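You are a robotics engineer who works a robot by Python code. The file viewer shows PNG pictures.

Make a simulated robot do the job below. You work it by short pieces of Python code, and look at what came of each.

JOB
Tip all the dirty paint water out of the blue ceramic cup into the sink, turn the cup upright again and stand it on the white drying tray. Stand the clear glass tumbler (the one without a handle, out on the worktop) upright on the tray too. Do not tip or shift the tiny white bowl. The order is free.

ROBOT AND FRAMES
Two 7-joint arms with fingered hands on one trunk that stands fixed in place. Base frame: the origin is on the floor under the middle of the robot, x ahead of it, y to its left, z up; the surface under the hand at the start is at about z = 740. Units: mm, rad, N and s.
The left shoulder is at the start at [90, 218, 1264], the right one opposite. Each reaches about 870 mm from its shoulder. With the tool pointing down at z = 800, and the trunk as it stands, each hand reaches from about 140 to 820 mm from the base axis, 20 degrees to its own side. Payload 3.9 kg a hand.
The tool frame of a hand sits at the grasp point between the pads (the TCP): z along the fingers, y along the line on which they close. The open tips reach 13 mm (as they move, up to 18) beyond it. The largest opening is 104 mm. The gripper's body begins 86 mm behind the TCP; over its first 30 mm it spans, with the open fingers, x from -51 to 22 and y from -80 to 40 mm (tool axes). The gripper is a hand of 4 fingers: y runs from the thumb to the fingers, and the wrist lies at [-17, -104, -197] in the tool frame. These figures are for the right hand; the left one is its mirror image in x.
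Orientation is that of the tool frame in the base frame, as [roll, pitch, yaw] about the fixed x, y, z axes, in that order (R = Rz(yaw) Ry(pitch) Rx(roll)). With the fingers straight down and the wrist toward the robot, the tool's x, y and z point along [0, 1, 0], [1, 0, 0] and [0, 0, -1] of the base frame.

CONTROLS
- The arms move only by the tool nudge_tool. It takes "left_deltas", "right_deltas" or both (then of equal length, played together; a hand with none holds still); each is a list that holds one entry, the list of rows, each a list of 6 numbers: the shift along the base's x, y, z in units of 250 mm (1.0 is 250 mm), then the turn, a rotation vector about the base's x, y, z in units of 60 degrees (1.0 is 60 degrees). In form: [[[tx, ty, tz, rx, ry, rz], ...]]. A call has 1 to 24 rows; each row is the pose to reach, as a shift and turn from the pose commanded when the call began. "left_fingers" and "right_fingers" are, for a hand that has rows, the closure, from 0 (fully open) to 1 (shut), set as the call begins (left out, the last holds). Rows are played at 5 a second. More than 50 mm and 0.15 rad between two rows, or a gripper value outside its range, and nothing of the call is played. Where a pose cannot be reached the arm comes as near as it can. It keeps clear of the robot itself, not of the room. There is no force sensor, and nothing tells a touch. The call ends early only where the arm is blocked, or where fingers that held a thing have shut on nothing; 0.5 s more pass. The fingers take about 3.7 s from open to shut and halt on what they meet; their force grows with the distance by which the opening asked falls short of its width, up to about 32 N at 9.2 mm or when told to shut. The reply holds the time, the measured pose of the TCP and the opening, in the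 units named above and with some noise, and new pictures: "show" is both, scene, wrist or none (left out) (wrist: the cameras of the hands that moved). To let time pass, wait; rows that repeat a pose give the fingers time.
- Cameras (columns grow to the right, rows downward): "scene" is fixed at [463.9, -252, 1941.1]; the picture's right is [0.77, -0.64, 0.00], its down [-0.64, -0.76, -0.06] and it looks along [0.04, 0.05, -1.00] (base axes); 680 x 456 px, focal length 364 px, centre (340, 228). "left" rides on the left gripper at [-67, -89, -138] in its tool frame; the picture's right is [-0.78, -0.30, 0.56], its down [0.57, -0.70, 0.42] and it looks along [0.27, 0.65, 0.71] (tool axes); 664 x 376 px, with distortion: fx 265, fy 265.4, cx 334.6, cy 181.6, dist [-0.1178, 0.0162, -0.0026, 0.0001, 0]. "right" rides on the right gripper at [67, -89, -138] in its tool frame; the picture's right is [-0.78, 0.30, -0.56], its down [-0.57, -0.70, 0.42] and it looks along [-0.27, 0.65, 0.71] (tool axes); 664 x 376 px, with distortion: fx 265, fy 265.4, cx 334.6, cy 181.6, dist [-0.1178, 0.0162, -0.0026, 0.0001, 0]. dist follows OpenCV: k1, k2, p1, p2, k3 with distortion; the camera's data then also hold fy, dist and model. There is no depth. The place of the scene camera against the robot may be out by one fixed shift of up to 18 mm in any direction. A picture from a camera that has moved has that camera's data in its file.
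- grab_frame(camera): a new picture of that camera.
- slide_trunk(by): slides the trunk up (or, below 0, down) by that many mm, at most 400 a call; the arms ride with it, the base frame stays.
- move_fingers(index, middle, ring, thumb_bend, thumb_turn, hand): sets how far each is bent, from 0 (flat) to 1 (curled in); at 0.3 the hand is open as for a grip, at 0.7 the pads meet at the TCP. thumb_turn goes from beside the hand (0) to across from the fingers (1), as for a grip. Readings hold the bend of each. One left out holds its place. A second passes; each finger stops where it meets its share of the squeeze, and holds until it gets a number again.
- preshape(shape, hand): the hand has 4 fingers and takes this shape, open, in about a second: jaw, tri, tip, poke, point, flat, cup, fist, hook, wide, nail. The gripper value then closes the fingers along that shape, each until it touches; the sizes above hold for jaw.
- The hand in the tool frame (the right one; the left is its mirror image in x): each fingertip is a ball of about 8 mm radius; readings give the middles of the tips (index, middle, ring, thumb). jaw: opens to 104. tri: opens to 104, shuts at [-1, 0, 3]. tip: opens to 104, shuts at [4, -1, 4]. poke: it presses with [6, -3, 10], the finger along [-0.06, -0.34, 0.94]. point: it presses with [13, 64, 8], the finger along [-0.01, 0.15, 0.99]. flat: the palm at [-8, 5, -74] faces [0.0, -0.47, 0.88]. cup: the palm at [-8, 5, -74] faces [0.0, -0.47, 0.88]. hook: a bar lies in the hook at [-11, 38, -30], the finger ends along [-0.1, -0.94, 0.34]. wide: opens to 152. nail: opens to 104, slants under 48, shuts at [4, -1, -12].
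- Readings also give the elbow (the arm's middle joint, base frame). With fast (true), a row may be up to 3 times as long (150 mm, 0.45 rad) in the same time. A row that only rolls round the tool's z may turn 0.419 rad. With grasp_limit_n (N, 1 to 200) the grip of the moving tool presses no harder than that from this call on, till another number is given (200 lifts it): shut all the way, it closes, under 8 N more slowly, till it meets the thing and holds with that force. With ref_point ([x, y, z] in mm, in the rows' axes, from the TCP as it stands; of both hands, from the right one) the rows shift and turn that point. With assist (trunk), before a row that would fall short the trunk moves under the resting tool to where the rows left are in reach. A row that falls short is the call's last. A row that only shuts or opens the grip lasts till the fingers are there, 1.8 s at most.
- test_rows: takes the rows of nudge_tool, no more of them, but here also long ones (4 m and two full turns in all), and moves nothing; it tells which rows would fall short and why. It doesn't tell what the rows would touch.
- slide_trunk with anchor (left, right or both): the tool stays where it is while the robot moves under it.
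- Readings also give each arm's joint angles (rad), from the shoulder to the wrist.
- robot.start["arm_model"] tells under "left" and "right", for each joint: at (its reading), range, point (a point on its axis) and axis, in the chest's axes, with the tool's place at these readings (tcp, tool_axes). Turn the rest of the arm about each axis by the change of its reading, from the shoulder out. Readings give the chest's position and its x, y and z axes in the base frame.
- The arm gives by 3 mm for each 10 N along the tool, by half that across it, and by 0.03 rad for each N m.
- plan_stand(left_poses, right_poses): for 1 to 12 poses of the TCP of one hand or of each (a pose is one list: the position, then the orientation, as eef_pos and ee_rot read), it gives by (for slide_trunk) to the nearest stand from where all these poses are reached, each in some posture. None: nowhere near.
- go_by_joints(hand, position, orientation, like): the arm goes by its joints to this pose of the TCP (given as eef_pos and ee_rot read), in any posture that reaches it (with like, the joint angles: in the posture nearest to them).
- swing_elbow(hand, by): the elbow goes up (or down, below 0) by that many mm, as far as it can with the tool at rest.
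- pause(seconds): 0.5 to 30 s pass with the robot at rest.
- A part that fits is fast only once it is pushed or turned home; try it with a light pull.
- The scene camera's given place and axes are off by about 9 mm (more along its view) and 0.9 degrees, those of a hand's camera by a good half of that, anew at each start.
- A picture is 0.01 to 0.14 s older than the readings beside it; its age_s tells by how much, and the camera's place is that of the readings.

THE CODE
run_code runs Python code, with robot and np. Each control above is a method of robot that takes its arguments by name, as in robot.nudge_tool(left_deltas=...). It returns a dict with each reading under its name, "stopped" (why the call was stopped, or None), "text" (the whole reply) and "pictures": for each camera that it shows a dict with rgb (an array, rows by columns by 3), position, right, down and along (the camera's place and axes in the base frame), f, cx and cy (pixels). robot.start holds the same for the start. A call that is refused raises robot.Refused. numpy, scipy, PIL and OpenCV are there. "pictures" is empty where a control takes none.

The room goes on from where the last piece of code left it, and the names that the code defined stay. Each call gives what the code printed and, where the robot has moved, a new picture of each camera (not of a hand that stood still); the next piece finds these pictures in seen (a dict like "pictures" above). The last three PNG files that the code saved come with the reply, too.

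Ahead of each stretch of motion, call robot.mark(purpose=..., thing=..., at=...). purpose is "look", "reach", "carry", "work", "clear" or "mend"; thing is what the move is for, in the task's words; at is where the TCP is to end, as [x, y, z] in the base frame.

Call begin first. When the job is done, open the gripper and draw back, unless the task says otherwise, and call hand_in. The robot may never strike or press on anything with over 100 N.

Request:
begin()

```text
The code runs in /workdir/runs/start0.
clock: 0.0
left_eef_pos: [561.3, 62.6, 1215.0]
left_ee_rot: [3.142, 0.001, 1.57]
left_gripper_width: 103.6
left_shape: jaw
left_bend: [0.3, 0.3, 0.3, 0.3, 0.98]
left_fingertips: [[-11.5, 59.2, 3.0], [11.1, 60.0, 4.1], [34.9, 59.5, 0.6], [-0.6, -60.0, 1.1]]
left_joint angles: [1.422, 0.963, -0.801, 1.73, -1.99, 1.653, -2.185]
left_elbow: [334.4, 376.2, 1298.2]
right_eef_pos: [512.1, -339.3, 1200.5]
right_ee_rot: [3.141, -0.001, 1.574]
right_gripper_width: 103.6
right_shape: jaw
right_bend: [0.3, 0.3, 0.3, 0.3, 0.98]
right_fingertips: [[12.7, 59.0, 3.2], [-10.5, 60.1, 3.7], [-35.3, 59.1, -0.2], [0.3, -60.4, 0.6]]
right_joint angles: [0.136, 1.669, 0.234, 2.218, 1.449, -1.307, 0.735]
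right_elbow: [110.2, -509.4, 1288.5]
trunk travel left (down, up): [-700.0, 240.0]
chest position: [-0.5, -0.7, 1247.4]
chest axes: [[1.0, 0.0002, -0.0002], [-0.0002, 1.0, 0.0001], [0.0002, -0.0001, 1.0]]
at 0 s; pictures: scene, right, left
```

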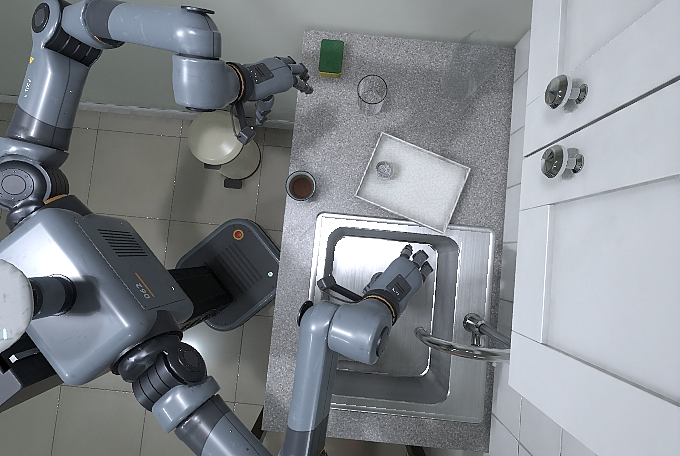

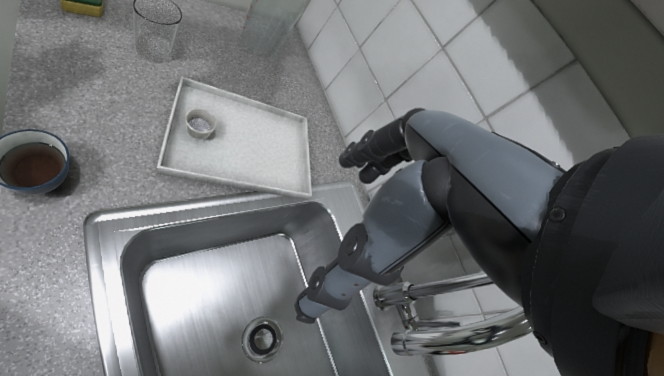

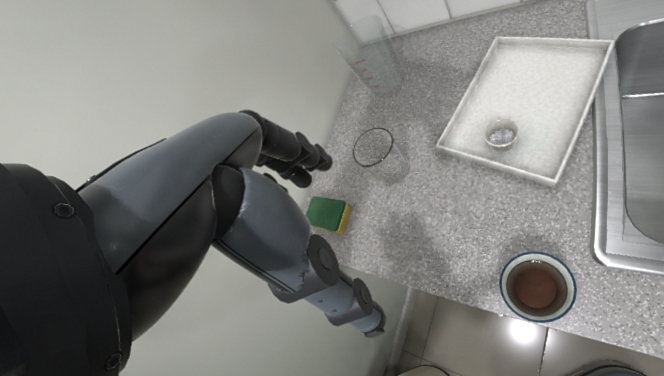

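```python
from PIL import Image
import cv2
S=robot.start
print(S.keys())
for k,p in S['pictures'].items():
    print(k,{a:(b if a!='rgb' else b.shape) for a,b in p.items()})
print(S['arm_model'])
def crop(p,box,s,name):
    im=Image.fromarray(p['rgb']).crop(box)
    im=im.resize((int(im.width*s),int(im.height*s)),Image.BICUBIC); im.save(name)
P0=S['pictures']
crop(P0['scene'],(270,10,530,260),4,'a.png')
crop(P0['right'],(0,0,340,230),3.5,'b.png')
crop(P0['left'],(300,0,664,340),3,'c.png')
```

```text
dict_keys(['stopped', 'text', 'clock', 'left_eef_pos', 'left_ee_rot', 'left_gripper_width', 'left_shape', 'left_bend', 'left_fingertips', 'left_joint angles', 'left_elbow', 'right_eef_pos', 'right_ee_rot', 'right_gripper_width', 'right_shape', 'right_bend', 'right_fingertips', 'right_joint angles', 'right_elbow', 'trunk travel left (down, up)', 'chest position', 'chest axes', 'pictures', 'arm_model'])
scene {'position': array([ 463.9, -252. , 1941.1]), 'right': array([ 0.7661, -0.6427,  0.    ]), 'down': array([-0.6414, -0.7646, -0.0634]), 'along': array([ 0.0408,  0.0486, -0.998 ]), 'f': 364.3, 'cx': 340.0, 'cy': 228.0, 'age_s': 0.019, 'rgb': (456, 680, 3)}
right {'position': array([ 423. , -270.8, 1337.3]), 'right': array([ 0.2977, -0.7748,  0.5578]), 'down': array([-0.7004, -0.5743, -0.4239]), 'along': array([ 0.6487, -0.2645, -0.7136]), 'f': 265.0, 'cx': 334.6, 'cy': 181.6, 'fy': 265.4, 'dist': array([-1.178e-01,  1.620e-02, -2.600e-03,  1.000e-04,  0.000e+00]), 'model': 'radial', 'age_s': 0.03, 'rgb': (376, 664, 3)}
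left {'position': array([ 473. ,   -5.7, 1351.1]), 'right': array([-0.2955, -0.7765, -0.5565]), 'down': array([-0.7016,  0.5718, -0.4253]), 'along': array([ 0.6483,  0.2648, -0.7138]), 'f': 265.0, 'cx': 334.6, 'cy': 181.6, 'fy': 265.4, 'dist': array([-1.178e-01,  1.620e-02, -2.600e-03,  1.000e-04,  0.000e+00]), 'model': 'radial', 'age_s': 0.025, 'rgb': (376, 664, 3)}
{'left': {'at': [1.42209, 0.96325, -0.80041, 1.7298, -1.98915, 1.65318, -2.18585], 'range': [[-1.15192, 2.96706], [-0.40143, 2.56563], [-2.56563, 2.56563], [0.03491, 2.51327], [-2.86234, 2.86234], [-2.00713, 2.00713], [-3.00197, 3.00197]], 'point': [[69.8, 153.6, 0.1], [90.1, 218.0, 16.8], [157.7, 272.0, 22.9], [331.5, 376.5, 49.9], [401.7, 302.6, 98.9], [456.6, 78.5, 164.2], [489.7, 78.5, 120.2]], 'axis': [[0.0001, -0.9554, -0.2954], [0.1481, -0.2922, 0.9448], [-0.7793, -0.6227, -0.0705], [0.3179, -0.2959, -0.9008], [-0.41, 0.8138, -0.4119], [0.6521, 0.5773, 0.4915], [-0.6019, 0.0, 0.7986]], 'slides': [False, False, False, False, False, False, False], 'tcp': [561.0, 61.7, -32.4], 'tool_axes': [[-0.0002, 1.0, -0.0001], [1.0, 0.0002, 0.0001], [0.0001, -0.0001, -1.0]]}, 'right': {'at': [0.13614, 1.66923, 0.23318, 2.21831, 1.44932, -1.30655, 0.73531], 'range': [[-1.15192, 2.96706], [-0.40143, 2.56563], [-2.56563, 2.56563], [0.03491, 2.51327], [-2.86234, 2.86234], [-2.00713, 2.00713], [-3.00197, 3.00197]], 'point': [[69.8, -153.4, 0.1], [72.6, -222.9, 0.3], [74.9, -309.2, 9.0], [108.2, -508.7, 39.8], [205.0, -460.5, 72.8], [406.8, -355.7, 149.1], [439.9, -355.7, 105.2]], 'axis': [[-0.0001, -0.9553, 0.2956], [-0.9907, -0.0401, -0.1297], [0.0271, -0.9946, 0.1001], [-0.3584, 0.0838, 0.9298], [0.7279, 0.6487, 0.2221], [0.5368, -0.7407, 0.404], [0.6018, 0.0006, -0.7986]], 'slides': [False, False, False, False, False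, False, False], 'tcp': [511.2, -338.8, -47.4], 'tool_axes': [[-0.0014, 1.0, -0.0003], [1.0, 0.0014, 0.0], [0.0, -0.0003, -1.0]]}}
at 0 s; pictures: a.png, b.png, c.png
```

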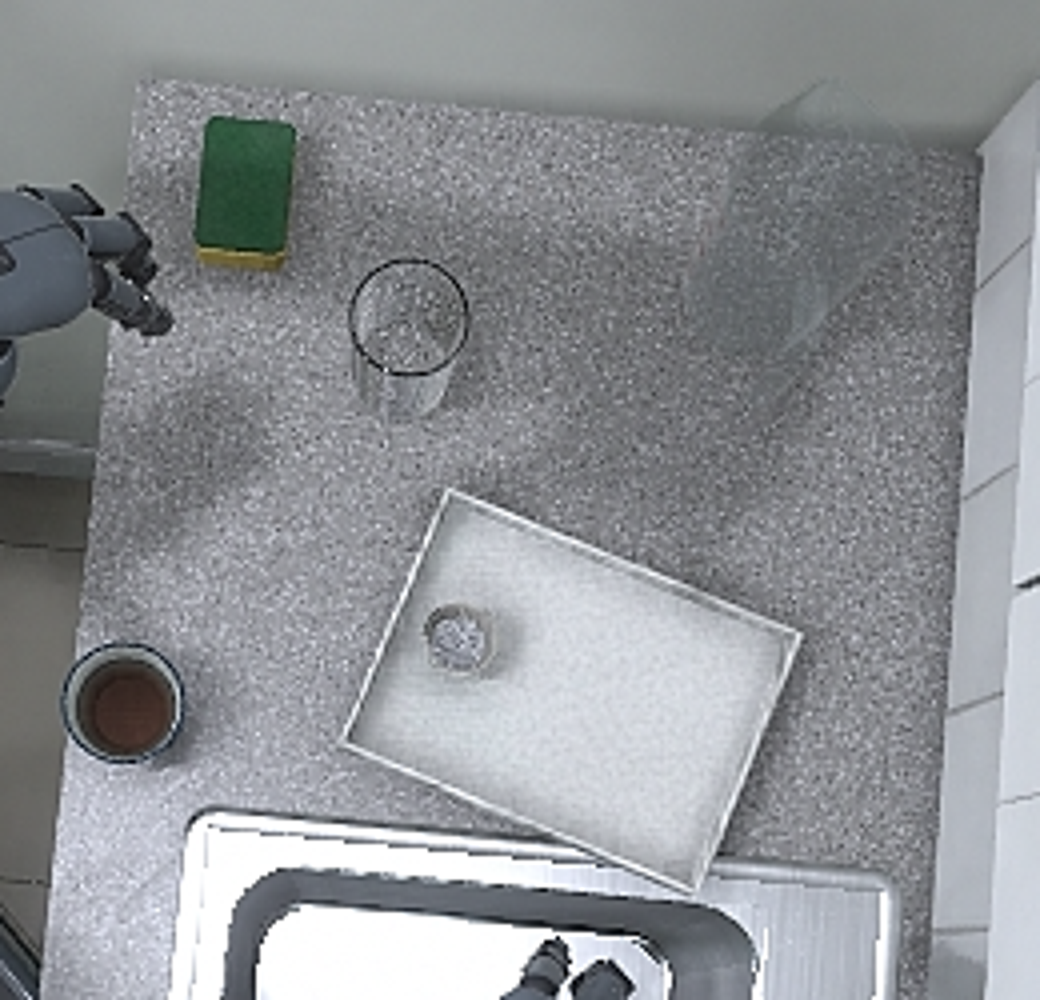

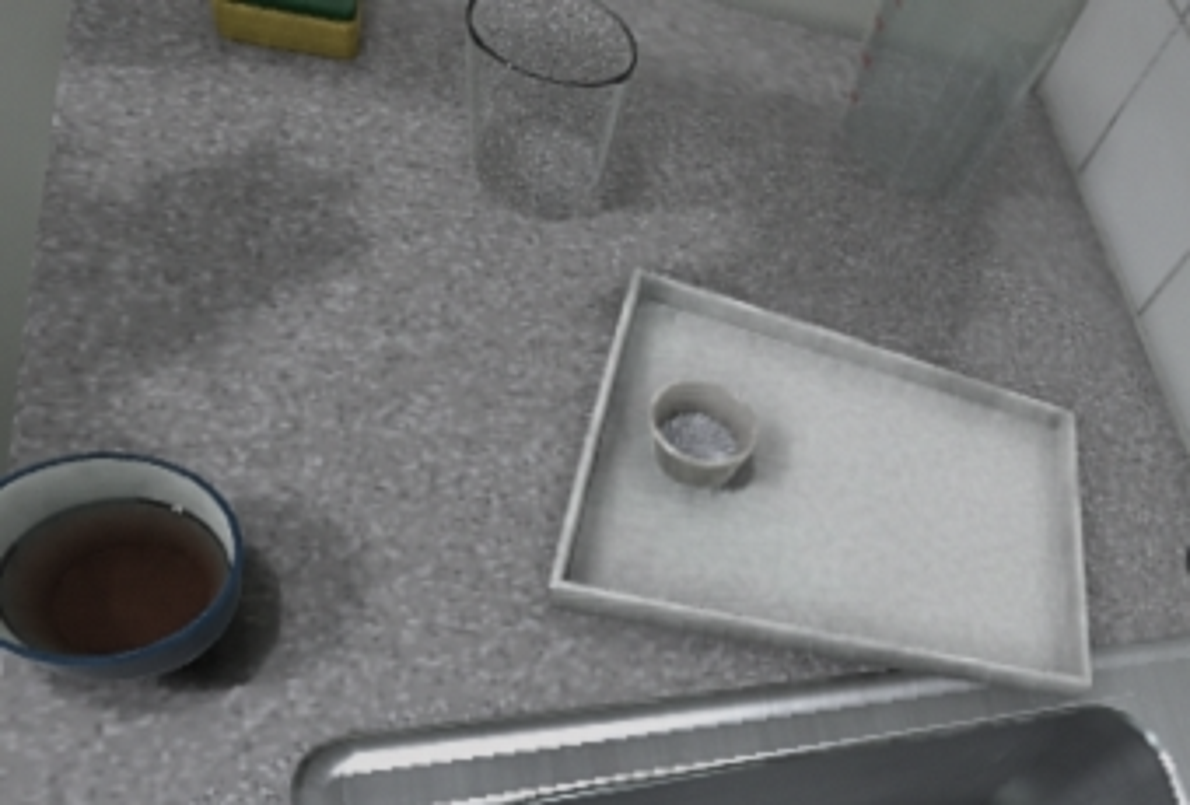

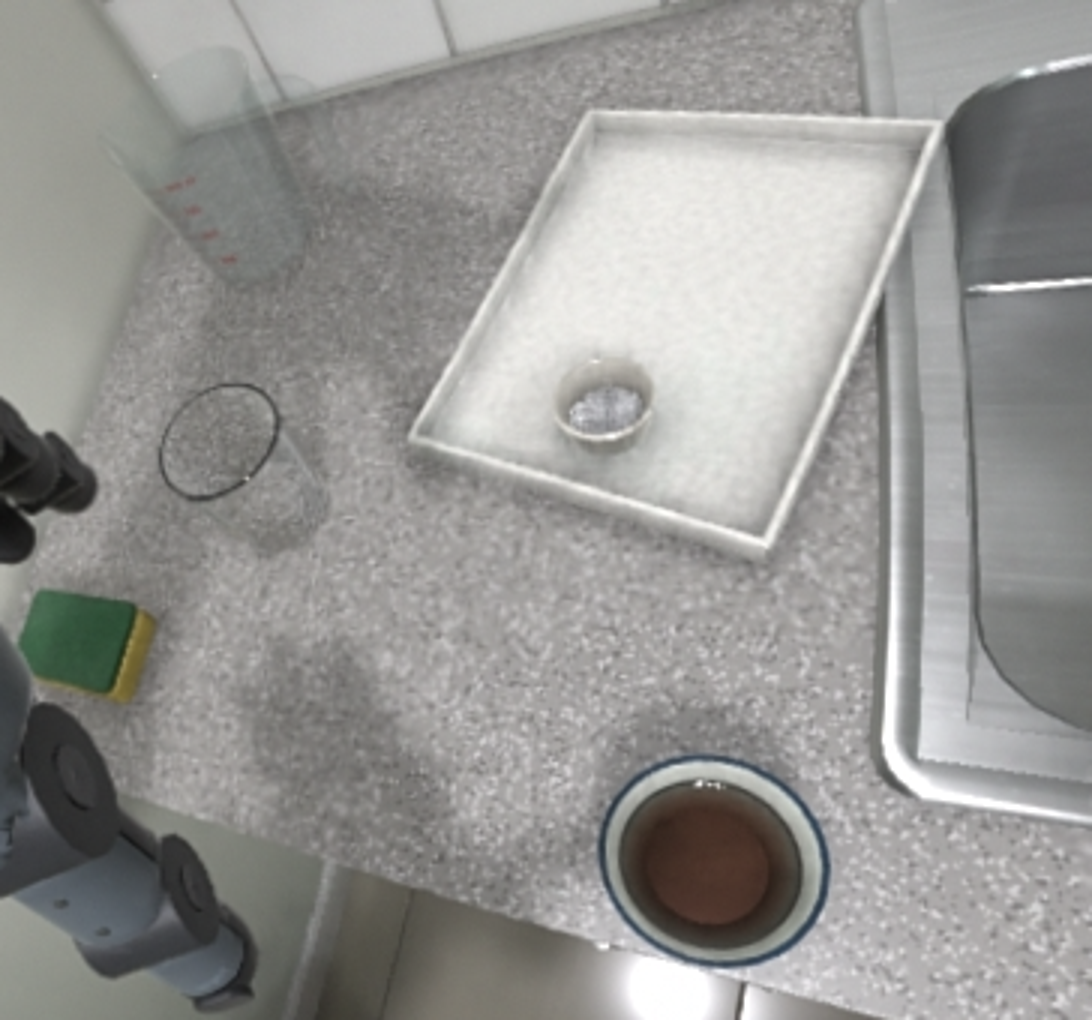

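```python
from scipy.optimize import least_squares
from scipy.spatial.transform import Rotation as Rot
def camR(p): return np.array([p['right'],p['down'],p['along']])
def K(p): return np.array([[p['f'],0,p['cx']],[0,p.get('fy',p['f']),p['cy']],[0,0,1.]])
def D(p): return np.array(p.get('dist',np.zeros(5)),float)
def ray(p,uv):
    n=cv2.undistortPointsIter(np.array([[uv]],float),K(p),D(p),None,None,(3,100,1e-9))[0,0]
    d=camR(p).T@np.array([n[0],n[1],1]); return np.array(p['position'],float),d/np.linalg.norm(d)
def proj(p,X):
    X=np.atleast_2d(np.array(X,float)); c=(X-p['position'])@camR(p).T
    return cv2.projectPoints(c,np.zeros(3),np.zeros(3),K(p),D(p))[0][:,0]
def onz(p,uv,z):
    o,d=ray(p,uv); return o+d*(z-o[2])/d[2]
def tri(obs):
    A=np.zeros((3,3));b=np.zeros(3)
    for p,uv in obs:
        o,d=ray(p,uv);M=np.eye(3)-np.outer(d,d);A+=M;b+=M@o
    X=np.linalg.solve(A,b)
    return X,[np.round(proj(p,X)[0]-uv,1) for p,uv in obs]
np.set_printoptions(precision=3,suppress=True,linewidth=160)
sa=lambda x,y:(270+x/4-.5,10+y/4-.5)
rb=lambda x,y:(x/3.5-.5,y/3.5-.5)
lc=lambda x,y:(300+x/3-.5,y/3-.5)
pts={'trayA':(sa(448,490),rb(638,269),lc(412,437)),
'trayB':(sa(802,634),rb(1074,410),lc(590,113)),
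'trayC':(sa(696,893),rb(1089,686),lc(942,122)),
'trayD':(sa(342,742),rb(553,586),lc(767,545)),
'bowl':(sa(460,640),rb(704,422),lc(605,400)),
'cup':(sa(124,703),rb(100,560),lc(714,860)),
'glass':(sa(409,317),rb(553,33),lc(220,441)),
}
for k,(a,b,c) in pts.items():
    print(k,tri([(P0['scene'],a),(P0['right'],b),(P0['left'],c)]), tri([(P0['right'],b),(P0['left'],c)]))
crop(P0['scene'],(270,190,540,456),4,'a.png')
crop(P0['right'],(60,150,560,376),2.5,'b.png')
```

```text
trayA (array([770.192, -66.14 , 936.082]), [array([-0.5, -1.7]), array([0.5, 0.6]), array([ 2.1, -0.3])]) (array([773.792, -63.172, 933.239]), [array([ 0.2, -0.2]), array([0.1, 0.3])])
trayB (array([ 895.359, -299.122,  938.188]), [array([-0.6, -3.5]), array([1.8, 0.9]), array([3.6, 0.6])]) (array([ 899.342, -295.168,  937.389]), [array([ 0.9, -0.9]), array([0.7, 1.4])])
trayC (array([ 720.299, -389.334,  941.903]), [array([ 0.1, -3.3]), array([2.9, 0.5]), array([4.9, 2.6])]) (array([ 722.303, -384.815,  943.734]), [array([ 1.9, -2. ]), array([1.6, 2.9])])
trayD (array([ 598.174, -156.423,  939.519]), [array([-0. , -1.5]), array([0.8, 0.8]), array([2.3, 0.6])]) (array([ 599.783, -154.649,  938.997]), [array([ 0.5, -0.4]), array([0.4, 0.7])])
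bowl (array([ 705.57 , -153.218,  949.401]), [array([-0.4, -2.3]), array([0.9, 1. ]), array([3.1, 0.1])]) (array([ 708.792, -150.354,  947.524]), [array([ 0.4, -0.4]), array([0.3, 0.6])])
cup (array([498.639, -46.479, 962.705]), [array([ 0.6, -0.5]), array([-2.,  1.]), array([ 0.4, -0.2])]) (array([499.829, -46.239, 961.873]), [array([-1. ,  0.6]), array([-0.4, -0.9])])
glass (array([805.843,  27.753, 998.831]), [array([-0.8, -1.3]), array([0.3, 0.6]), array([ 1.5, -0.8])]) (array([808.863,  31.021, 996.603]), [array([-0.1,  0.1]), array([-0. , -0.1])])
at 0 s; pictures: a.png, b.png
```

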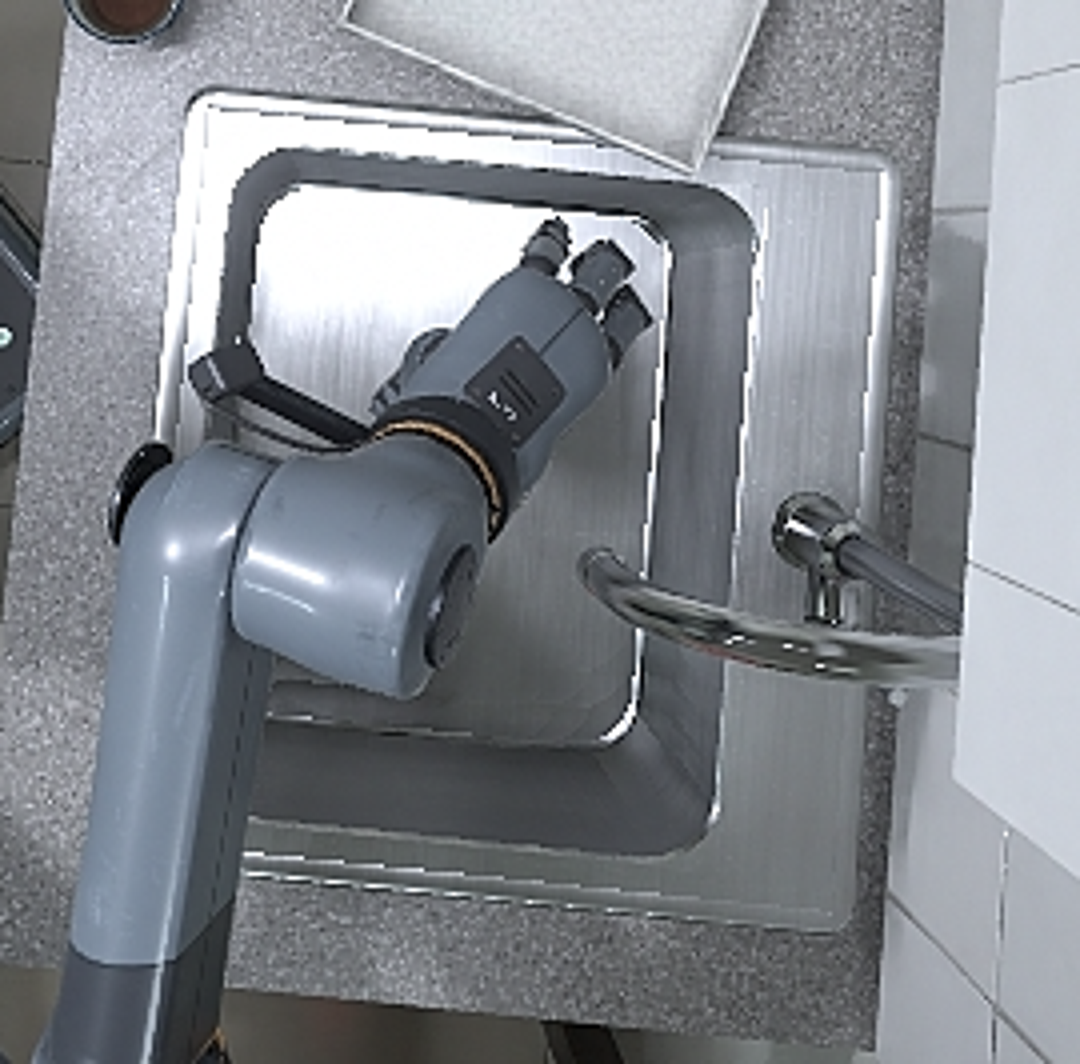

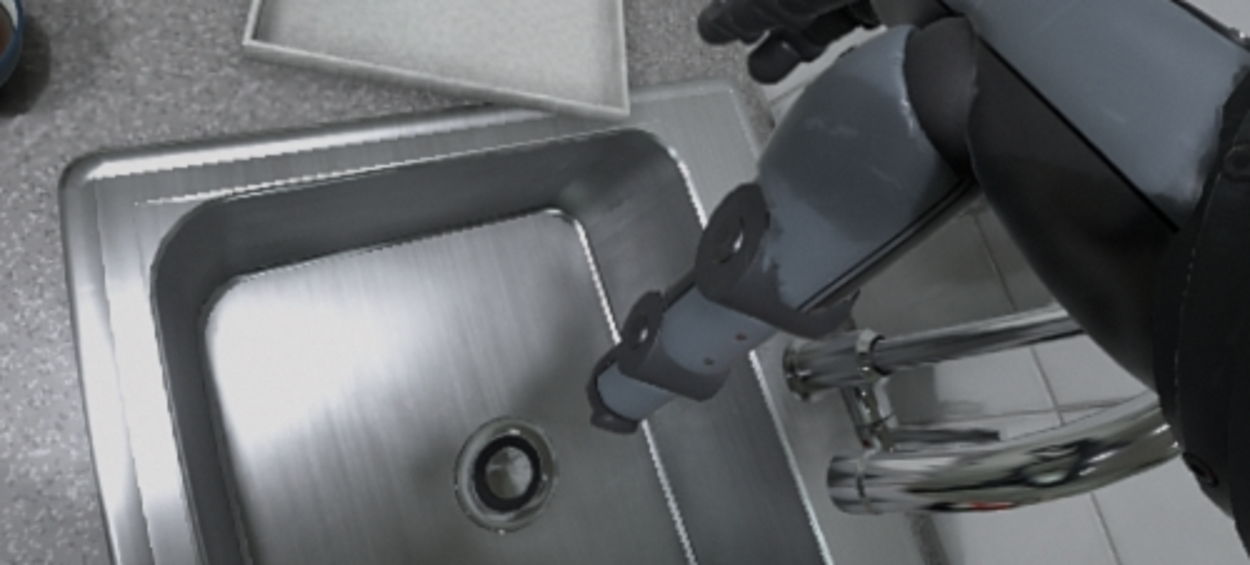

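```python
def avg(cam,n=4):
    ps=[robot.grab_frame(camera=cam)['pictures'][cam] for i in range(n)]
    p=dict(ps[-1]); p['rgb']=np.mean([q['rgb'].astype(float) for q in ps],0).round().astype(np.uint8)
    for k in ['position','right','down','along']: p[k]=np.mean([q[k] for q in ps],0)
    return p
A0={c:avg(c) for c in ['scene','left','right']}
for k,p in A0.items(): print(k,p['position'],p['along'])
from PIL import ImageDraw
def tile(items,name,size=500,cols=3):
    rows=(len(items)+cols-1)//cols
    W=Image.new('RGB',(size*cols,size*rows))
    for i,(p,box) in enumerate(items):
        im=Image.fromarray(p['rgb']).crop(box).resize((size,size),Image.BICUBIC)
        W.paste(im,((i%cols)*size,(i//cols)*size))
    W.save(name)
tile([(A0['scene'],(275,160,325,210)),(A0['right'],(0,110,100,210)),(A0['left'],(490,235,590,335)),
      (A0['scene'],(347,70,397,120)),(A0['right'],(110,0,210,100)),(A0['left'],(330,105,430,205))],'a.png')
```

```text
scene [ 463.9 -252.  1941.1] [ 0.041  0.049 -0.998]
left [ 473.    -5.7 1351.1] [ 0.648  0.265 -0.714]
right [ 423.  -270.8 1337.3] [ 0.649 -0.265 -0.714]
at 0 s; pictures: a.png
```

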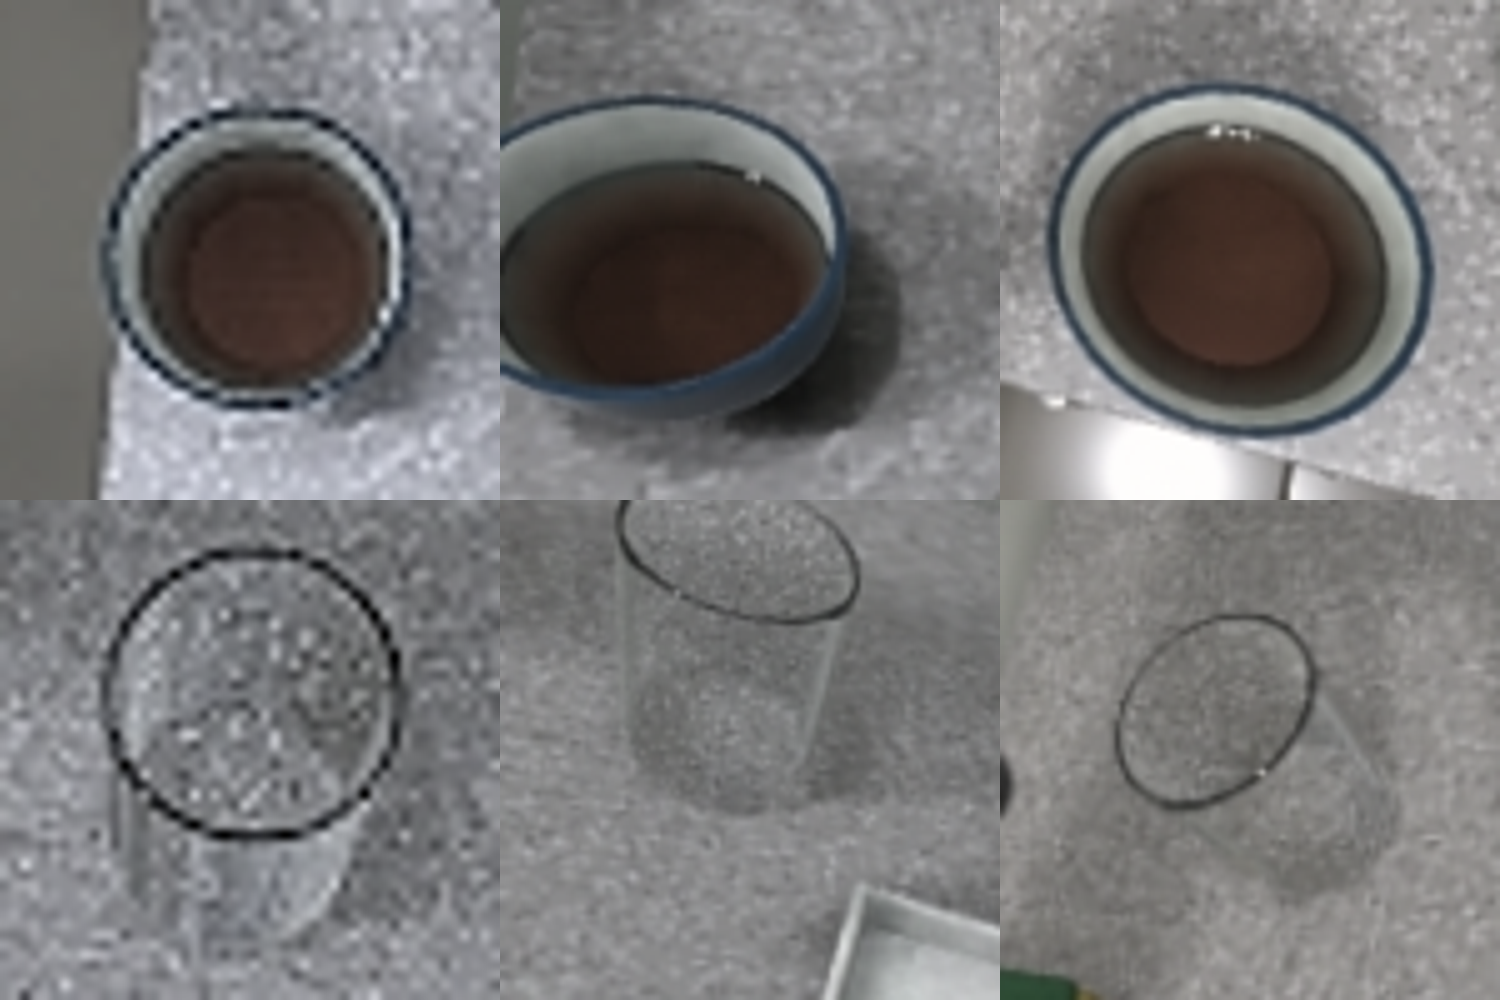

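```python
def ortho(p,z,x0=250,x1=1100,y0=-750,y1=250,res=1.0):
    xs=np.arange(x1,x0,-res); ys=np.arange(y1,y0,-res)
    X,Y=np.meshgrid(xs,ys,indexing='ij')
    Pn=np.stack([X,Y,np.full_like(X,z)],-1).reshape(-1,3)
    c=(Pn-p['position'])@camR(p).T
    x=c[:,0]/c[:,2];y=c[:,1]/c[:,2];r2=x*x+y*y;d=D(p)
    k=1+d[0]*r2+d[1]*r2*r2
    xd=x*k+2*d[2]*x*y+d[3]*(r2+2*x*x); yd=y*k+d[2]*(r2+2*y*y)+2*d[3]*x*y
    u=(p['f']*xd+p['cx']).reshape(X.shape);v=(p.get('fy',p['f'])*yd+p['cy']).reshape(X.shape)
    u[(c[:,2]<=0).reshape(X.shape)]=-10
    return cv2.remap(p['rgb'],u.astype(np.float32),v.astype(np.float32),cv2.INTER_CUBIC)
O={k:ortho(A0[k],905) for k in A0}
for k,n in zip(O,'abc'):
    im=Image.fromarray(O[k]); d=ImageDraw.Draw(im)
    for x in range(300,1100,100):
        d.line([(0,1100-x),(15,1100-x)],fill='red'); d.text((18,1100-x-5),str(x),fill='red')
    for y in range(-700,250,100):
        d.line([(250-y,0),(250-y,15)],fill='red'); d.text((250-y-10,18),str(y),fill='red')
    for x in range(300,1100,100):
        for y in range(-700,250,100): d.ellipse([250-y-1.5,1100-x-1.5,250-y+1.5,1100-x+1.5],fill='red')
    im.save(n+'.png')
```

```text
at 0 s; pictures: a.png, b.png, c.png
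```

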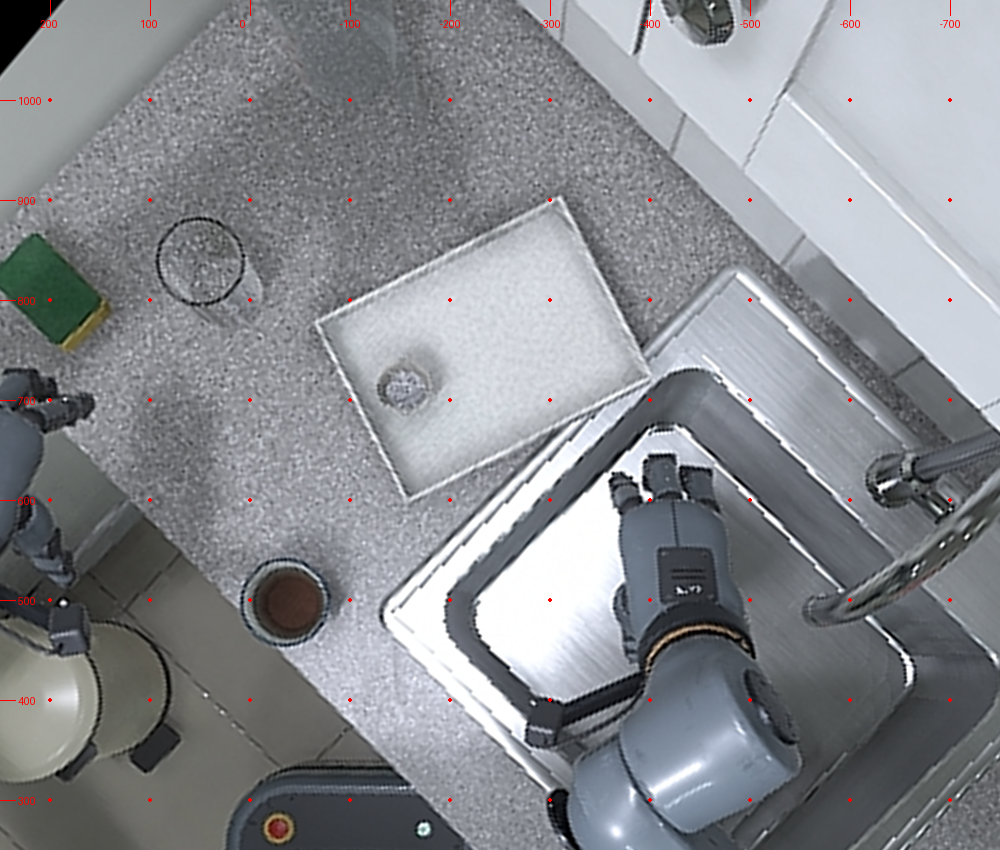

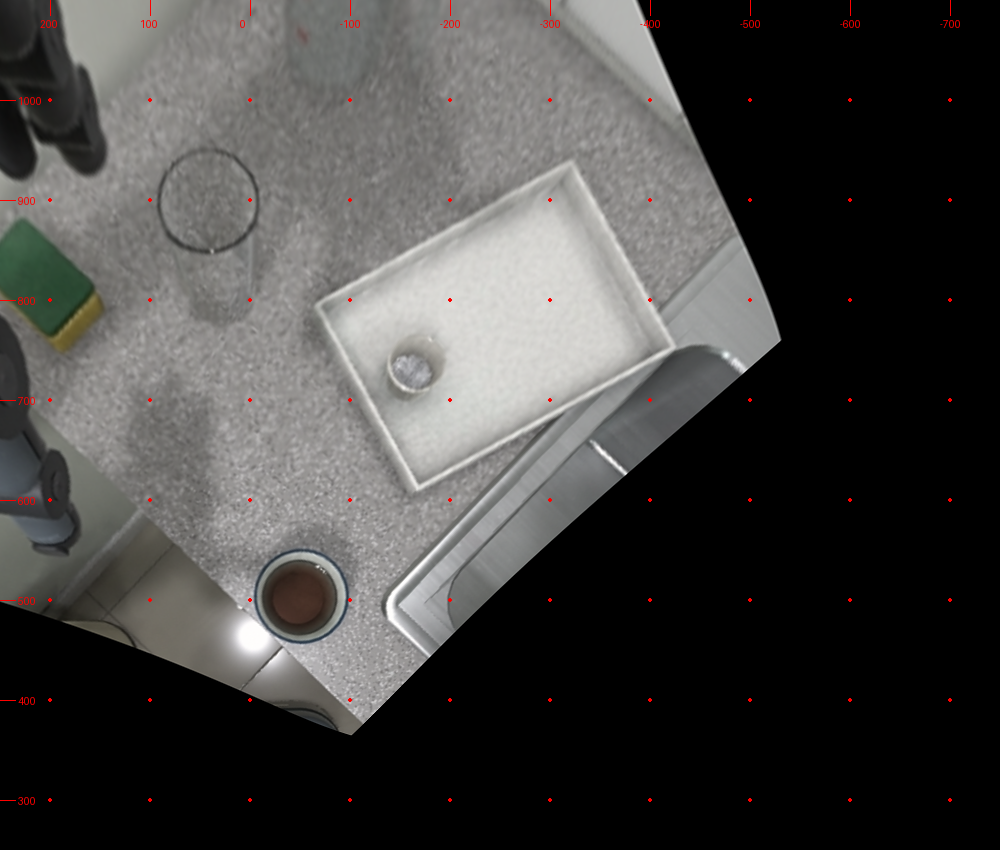

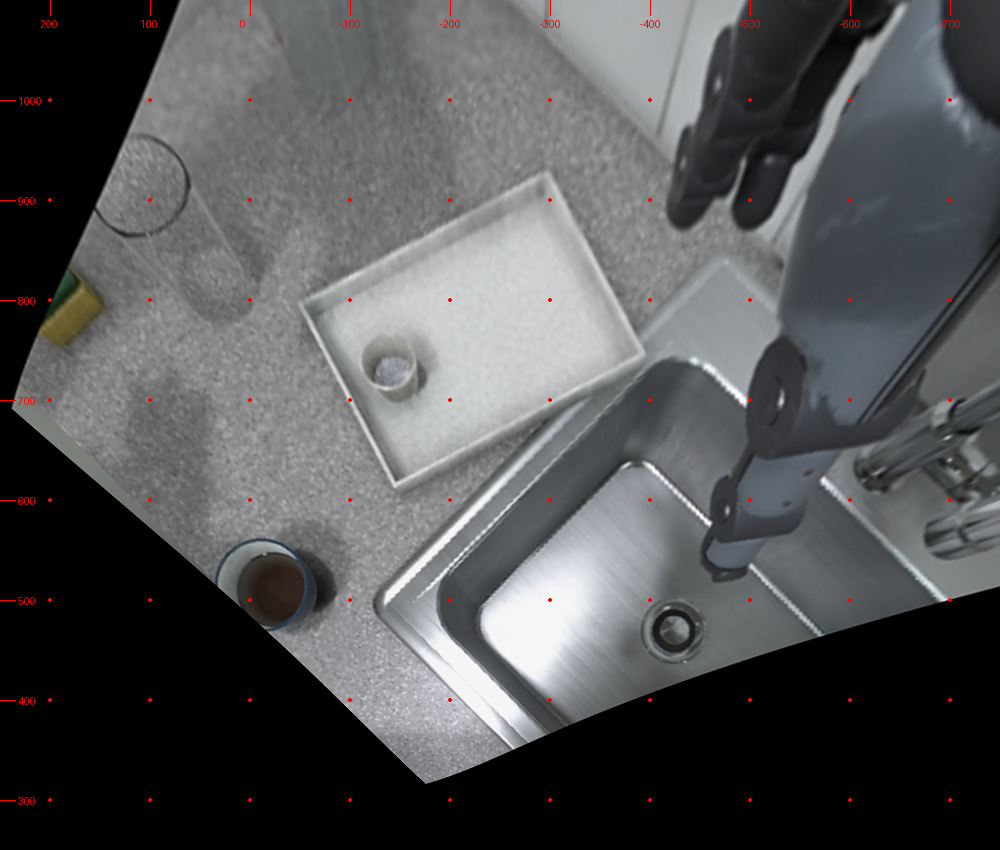

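```python
def hp(im):
    g=cv2.cvtColor(im,cv2.COLOR_RGB2GRAY).astype(np.float32)
    return cv2.GaussianBlur(g,(0,0),1.2)-cv2.GaussianBlur(g,(0,0),5)
zt=912
H={k:hp(ortho(A0[k],zt)) for k in A0}
cands=[(x,y) for x in range(420,1020,40) for y in range(-400,160,40)]
from matplotlib.path import Path
```

```text
Traceback (most recent call last):
  File "code5", line 8, in <module>
    from matplotlib.path import Path
ModuleNotFoundError: No module named 'matplotlib'
at 0 s; pictures: none, as the robot has not moved
```

```python
poly=np.array([(440,-110),(470,-100),(560,-110),(560,10),(700,140),(740,100),(760,-30),(840,-70),(930,-290),(880,-370),(1000,-280),(970,-100),(900,-30),(770,-20),(620,-110),(560,-160),(490,-115)],np.float32)
def match(a,b,x,y,h=22,s=18):
    i=int(1100-x);j=int(250-y)
    T=H[a][i-h:i+h+1,j-h:j+h+1]; I=H[b][i-h-s:i+h+s+1,j-h-s:j+h+s+1]
    if T.std()<0.3 or I.std()<0.3: return None
    r=cv2.matchTemplate(I,T,cv2.TM_CCOEFF_NORMED); _,m,_,(jj,ii)=cv2.minMaxLoc(r)
    if min(ii,jj)==0 or max(ii,jj)==2*s: return None
    di=0.5*(r[ii-1,jj]-r[ii+1,jj])/(r[ii-1,jj]-2*m+r[ii+1,jj]); dj=0.5*(r[ii,jj-1]-r[ii,jj+1])/(r[ii,jj-1]-2*m+r[ii,jj+1])
    return m,-(ii-s+di),-(jj-s+dj)
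C=[(430,-120),(580,-100),(590,-40),(600,20),(640,-80),(650,-20),(650,50),(700,-50),(700,10),(700,70),(700,130),(740,-20),(750,90),(830,-60),(860,-130),(900,-60),(900,-180),(950,-100),(950,-220),(990,-200),(980,-290),(940,-370),(870,-400),(570,-150),(1000,20),(1040,-220)]
M=[]
for x,y in C:
    a=match('left','right',x,y); b=match('left','scene',x,y); c=match('right','scene',x,y)
    print(x,y,None if a is None else np.round(a,2),None if b is None else np.round(b,2),None if c is None else np.round(c,2)); M.append((x,y,a,b,c))
```

```text
430 -120 [0.67 2.66 4.9 ] [ 0.54 -7.19  1.67] [  0.75 -10.06  -3.32]
580 -100 [0.89 0.55 2.28] [ 0.86 -6.17 -2.16] [ 0.86 -6.76 -4.54]
590 -40 [0.91 1.68 1.02] [ 0.83 -4.11 -2.21] [ 0.86 -5.8  -3.22]
600 20 [ 0.9   2.63 -0.2 ] [ 0.81 -2.21 -2.3 ] [ 0.89 -4.91 -2.07]
640 -80 [ 0.94 -0.31  1.21] [ 0.85 -5.66 -3.8 ] [ 0.89 -5.26 -5.02]
650 -20 [ 0.95  0.86 -0.3 ] [ 0.88 -3.35 -4.01] [ 0.89 -4.23 -3.69]
650 50 [ 0.93  2.37 -1.72] [ 0.83 -1.11 -3.7 ] [ 0.86 -3.53 -2.1 ]
700 -50 [ 0.93 -1.05 -0.46] [ 0.85 -4.77 -5.68] [ 0.87 -3.87 -5.22]
700 10 [ 0.93  0.38 -1.75] [ 0.83 -2.6  -5.61] [ 0.88 -3.01 -3.8 ]
700 70 [ 0.94  1.83 -2.75] [ 0.79 -0.58 -5.1 ] [ 0.84 -2.41 -2.15]
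700 130 [ 0.93  3.34 -3.68] [ 0.84  1.67 -4.9 ] [ 0.78 -1.71 -1.21]
740 -20 [ 0.94 -1.13 -1.81] [ 0.85 -3.83 -6.83] [ 0.86 -2.7  -4.98]
750 90 [ 0.93  1.45 -4.17] [ 0.86  0.03 -7.01] [ 0.86 -1.37 -2.63]
830 -60 [ 0.6  -4.41 -1.81] [ 0.84 -6.79 -9.13] [ 0.74 -1.85 -7.03]
860 -130 [0.65 1.08 5.01] [  0.51 -14.34 -10.15] [  0.64 -14.82 -16.71]
900 -60 [ 0.91 -6.92 -3.26] [  0.82  -7.69 -11.14] [ 0.79 -0.63 -8.15]
900 -180 [  0.68 -10.52   0.48] [  0.83 -12.7   -9.99] [  0.77  -2.09 -10.64]
950 -100 [ 0.87 -9.55 -2.96] [  0.77 -10.22 -12.39] [ 0.7  -0.22 -9.35]
950 -220 [  0.82 -13.65   1.53] [  0.78 -15.82 -10.28] [  0.72  -2.05 -12.2 ]
990 -200 [  0.84 -14.36   0.08] [  0.77 -15.52 -11.76] [  0.76  -1.15 -12.05]
980 -290 [  0.78 -16.77   3.44] None [  0.71  -2.6  -13.54]
940 -370 None None [  0.71  -3.73 -14.75]
870 -400 [  0.79 -15.82   9.47] None [  0.41  -5.32 -13.86]
570 -150 [ 0.92 -0.34  3.6 ] [ 0.81 -7.71 -2.03] [ 0.87 -7.41 -5.99]
1000 20 [ 0.7  -8.   -6.66] [  0.66  -6.51 -14.8 ] [ 0.54  1.59 -7.57]
1040 -220 [  0.8  -16.95   0.34] None [  0.53   0.09 -13.61]
at 0 s; pictures: none, as the robot has not moved
```

```python
def adj(p,q):
    # q: shift (cam axes) and rotvec (cam axes)
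    p=dict(p); R=camR(p); p['position']=np.array(p['position'])+R.T@q[:3]
    R2=Rot.from_rotvec(q[3:]).as_matrix()@R
    p['right'],p['down'],p['along']=R2; return p
obsT=[]
for x,y,a,b,c in M:
    if a is None or b is None or a[0]<0.66 or b[0]<0.53: continue
    obsT.append({'left':proj(A0['left'],[x,y,zt])[0],'right':proj(A0['right'],[x+a[1],y+a[2],zt])[0],'scene':proj(A0['scene'],[x+b[1],y+b[2],zt])[0]})
def circ(c,r,n=48):
    t=np.linspace(0,2*np.pi,n,endpoint=False); return np.c_[c[0]+r*np.cos(t),c[1]+r*np.sin(t),np.full(n,c[2])]
from scipy.ndimage import map_coordinates
def rimpts(p,c,r,mode,w=3.5):
    uv=proj(p,circ(c,r,60)); cen=uv.mean(0); out=[]
    im=p['rgb'].astype(float)
    g=im[...,0] if mode=='blue' else im.mean(2)
    for i in range(len(uv)):
        t=uv[(i+1)%len(uv)]-uv[i-1]; n=np.array([t[1],-t[0]]); n/=np.linalg.norm(n)
        s=np.linspace(-w,w,57); q=uv[i]+s[:,None]*n
        if q.min()<1 or q[:,0].max()>im.shape[1]-2 or q[:,1].max()>im.shape[0]-2: continue
        v=map_coordinates(g,[q[:,1],q[:,0]],order=3); k=v.argmin()
        if 2<k<54: out.append(q[k])
    return np.array(out)
rimC={k:rimpts(A0[k],[499,-46,962],39.5,'blue',3) for k in A0}
rimG={k:rimpts(A0[k],[806,28,998],37,'dark',4) for k in A0}
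names=['scene','right','left']
def res(v):
    cams={k:adj(A0[k],v[6*i:6*i+6]) for i,k in enumerate(names)}
    z=v[18]; r=[]
    for i,k in enumerate(names):
        r+=list(v[6*i:6*i+3]/(11 if k=='scene' else 3.2)); r+=list(v[6*i+3:6*i+6]/np.radians(0.6 if k=='scene' else 0.33))
    for o in obsT:
        X=np.mean([onz(cams[k],o[k],z) for k in names],0)
        for k in names: r+=list((proj(cams[k],X)[0]-o[k])/0.2)
    for k in names:
        for rim,c in ((rimC,v[19:23]),(rimG,v[23:27])):
            for uv in rim[k][::2]:
                X=onz(cams[k],uv,c[2]); r.append((np.linalg.norm(X[:2]-c[:2])-c[3])/0.8)
    return np.array(r)
v0=np.r_[np.zeros(18),912,499,-46,962,40,806,28,998,37]
sol=least_squares(res,v0,loss='soft_l1',x_scale=np.r_[[1,1,1,.002,.002,.002]*3,np.ones(9)])
v=sol.x; sd=np.sqrt(np.diag(np.linalg.inv(sol.jac.T@sol.jac)))
print(v[:18].reshape(3,6),v[18:],sd[18:],np.std(sol.fun))
Q={k:v[6*i:6*i+6] for i,k in enumerate(names)}
B0={k:adj(A0[k],Q[k]) for k in names}
for k,(a,b,c) in pts.items(): print(k,tri([(B0['scene'],a),(B0['right'],b),(B0['left'],c)]))
def Rm(e): return Rot.from_euler('xyz',e).as_matrix()
def tips(S,h): return np.array(S[h+'_eef_pos'])+np.array(S[h+'_fingertips'])@Rm(S[h+'_ee_rot']).T
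def over(p,box,s,sets,name=None):
    im=Image.fromarray(p['rgb']).crop(box); im=im.resize((int(im.width*s),int(im.height*s)),Image.BICUBIC); d=ImageDraw.Draw(im)
    for X,col in sets:
        for u,w in proj(p,X):
            x=(u+.5-box[0])*s;y=(w+.5-box[1])*s; d.ellipse([x-1.5,y-1.5,x+1.5,y+1.5],fill=col)
    if name: im.save(name)
    return im
def mont(ims,name,cols=3):
    w=max(i.width for i in ims);h=max(i.height for i in ims)
    W=Image.new('RGB',(w*min(cols,len(ims)),h*((len(ims)+cols-1)//cols)))
    for i,im in enumerate(ims): W.paste(im,((i%cols)*w,(i//cols)*h))
    W.save(name)
def balls(p,T,r=8):
    out=[]
    for c in T:
        d=c-p['position'];d/=np.linalg.norm(d);a=np.cross(d,[0.3,0.5,.1]);a/=np.linalg.norm(a);b=np.cross(d,a)
        out+=[c+r*(a*np.cos(t)+b*np.sin(t)) for t in np.linspace(0,6.28,16)]
    return np.array(out)
TL,TR=tips(S,'left'),tips(S,'right')
mont([over(B0['scene'],(240,50,330,140),6,[(balls(B0['scene'],TL),'red')]),over(B0['scene'],(360,230,450,320),6,[(balls(B0['scene'],TR),'red')]),
over(B0['left'],(230,130,446,346),2.5,[(balls(B0['left'],TL),'red')]),over(B0['right'],(250,120,466,336),2.5,[(balls(B0['right'],TR),'red')])],'a.png',2)
```

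```text
[[-4.624 -6.204 22.158 -0.002 -0.001  0.014]
 [-0.683 -0.124 -7.163 -0.     0.003  0.002]
 [ 1.695 -2.778  1.598  0.005 -0.004 -0.023]] [ 919.999  497.098  -42.131  965.951   39.487  794.382   27.845 1009.152   37.702] [8.924 3.476 3.618 8.069 0.751 7.58  4.941 7.325 0.736] 1.48010619159571
trayA (array([761.2  , -62.449, 943.154]), [array([-0.1,  0.1]), array([-0.2,  0.3]), array([-0.3, -0.3])])
trayB (array([ 884.05 , -290.596,  942.941]), [array([-0.2, -0. ]), array([-0.3,  0.8]), array([-0.7, -0.9])])
trayC (array([ 714.312, -380.398,  943.537]), [array([0. , 0.2]), array([ 0.1, -0.3]), array([0. , 0.3])])
trayD (array([ 594.419, -150.794,  941.28 ]), [array([-0.3,  0.3]), array([ 0.5, -0.2]), array([-0.5,  0. ])])
bowl (array([ 699.29 , -147.665,  953.549]), [array([-0.1, -0.3]), array([-0.1,  0.5]), array([ 0.1, -0.5])])
cup (array([495.856, -42.445, 965.535]), [array([-0.2,  0.4]), array([ 0.6, -0.5]), array([-0.6,  0. ])])
glass (array([ 793.751,   27.847, 1008.364]), [array([-0. ,  0.5]), array([0. , 0.3]), array([-0.9, -0.1])])
at 0 s; pictures: a.png
```

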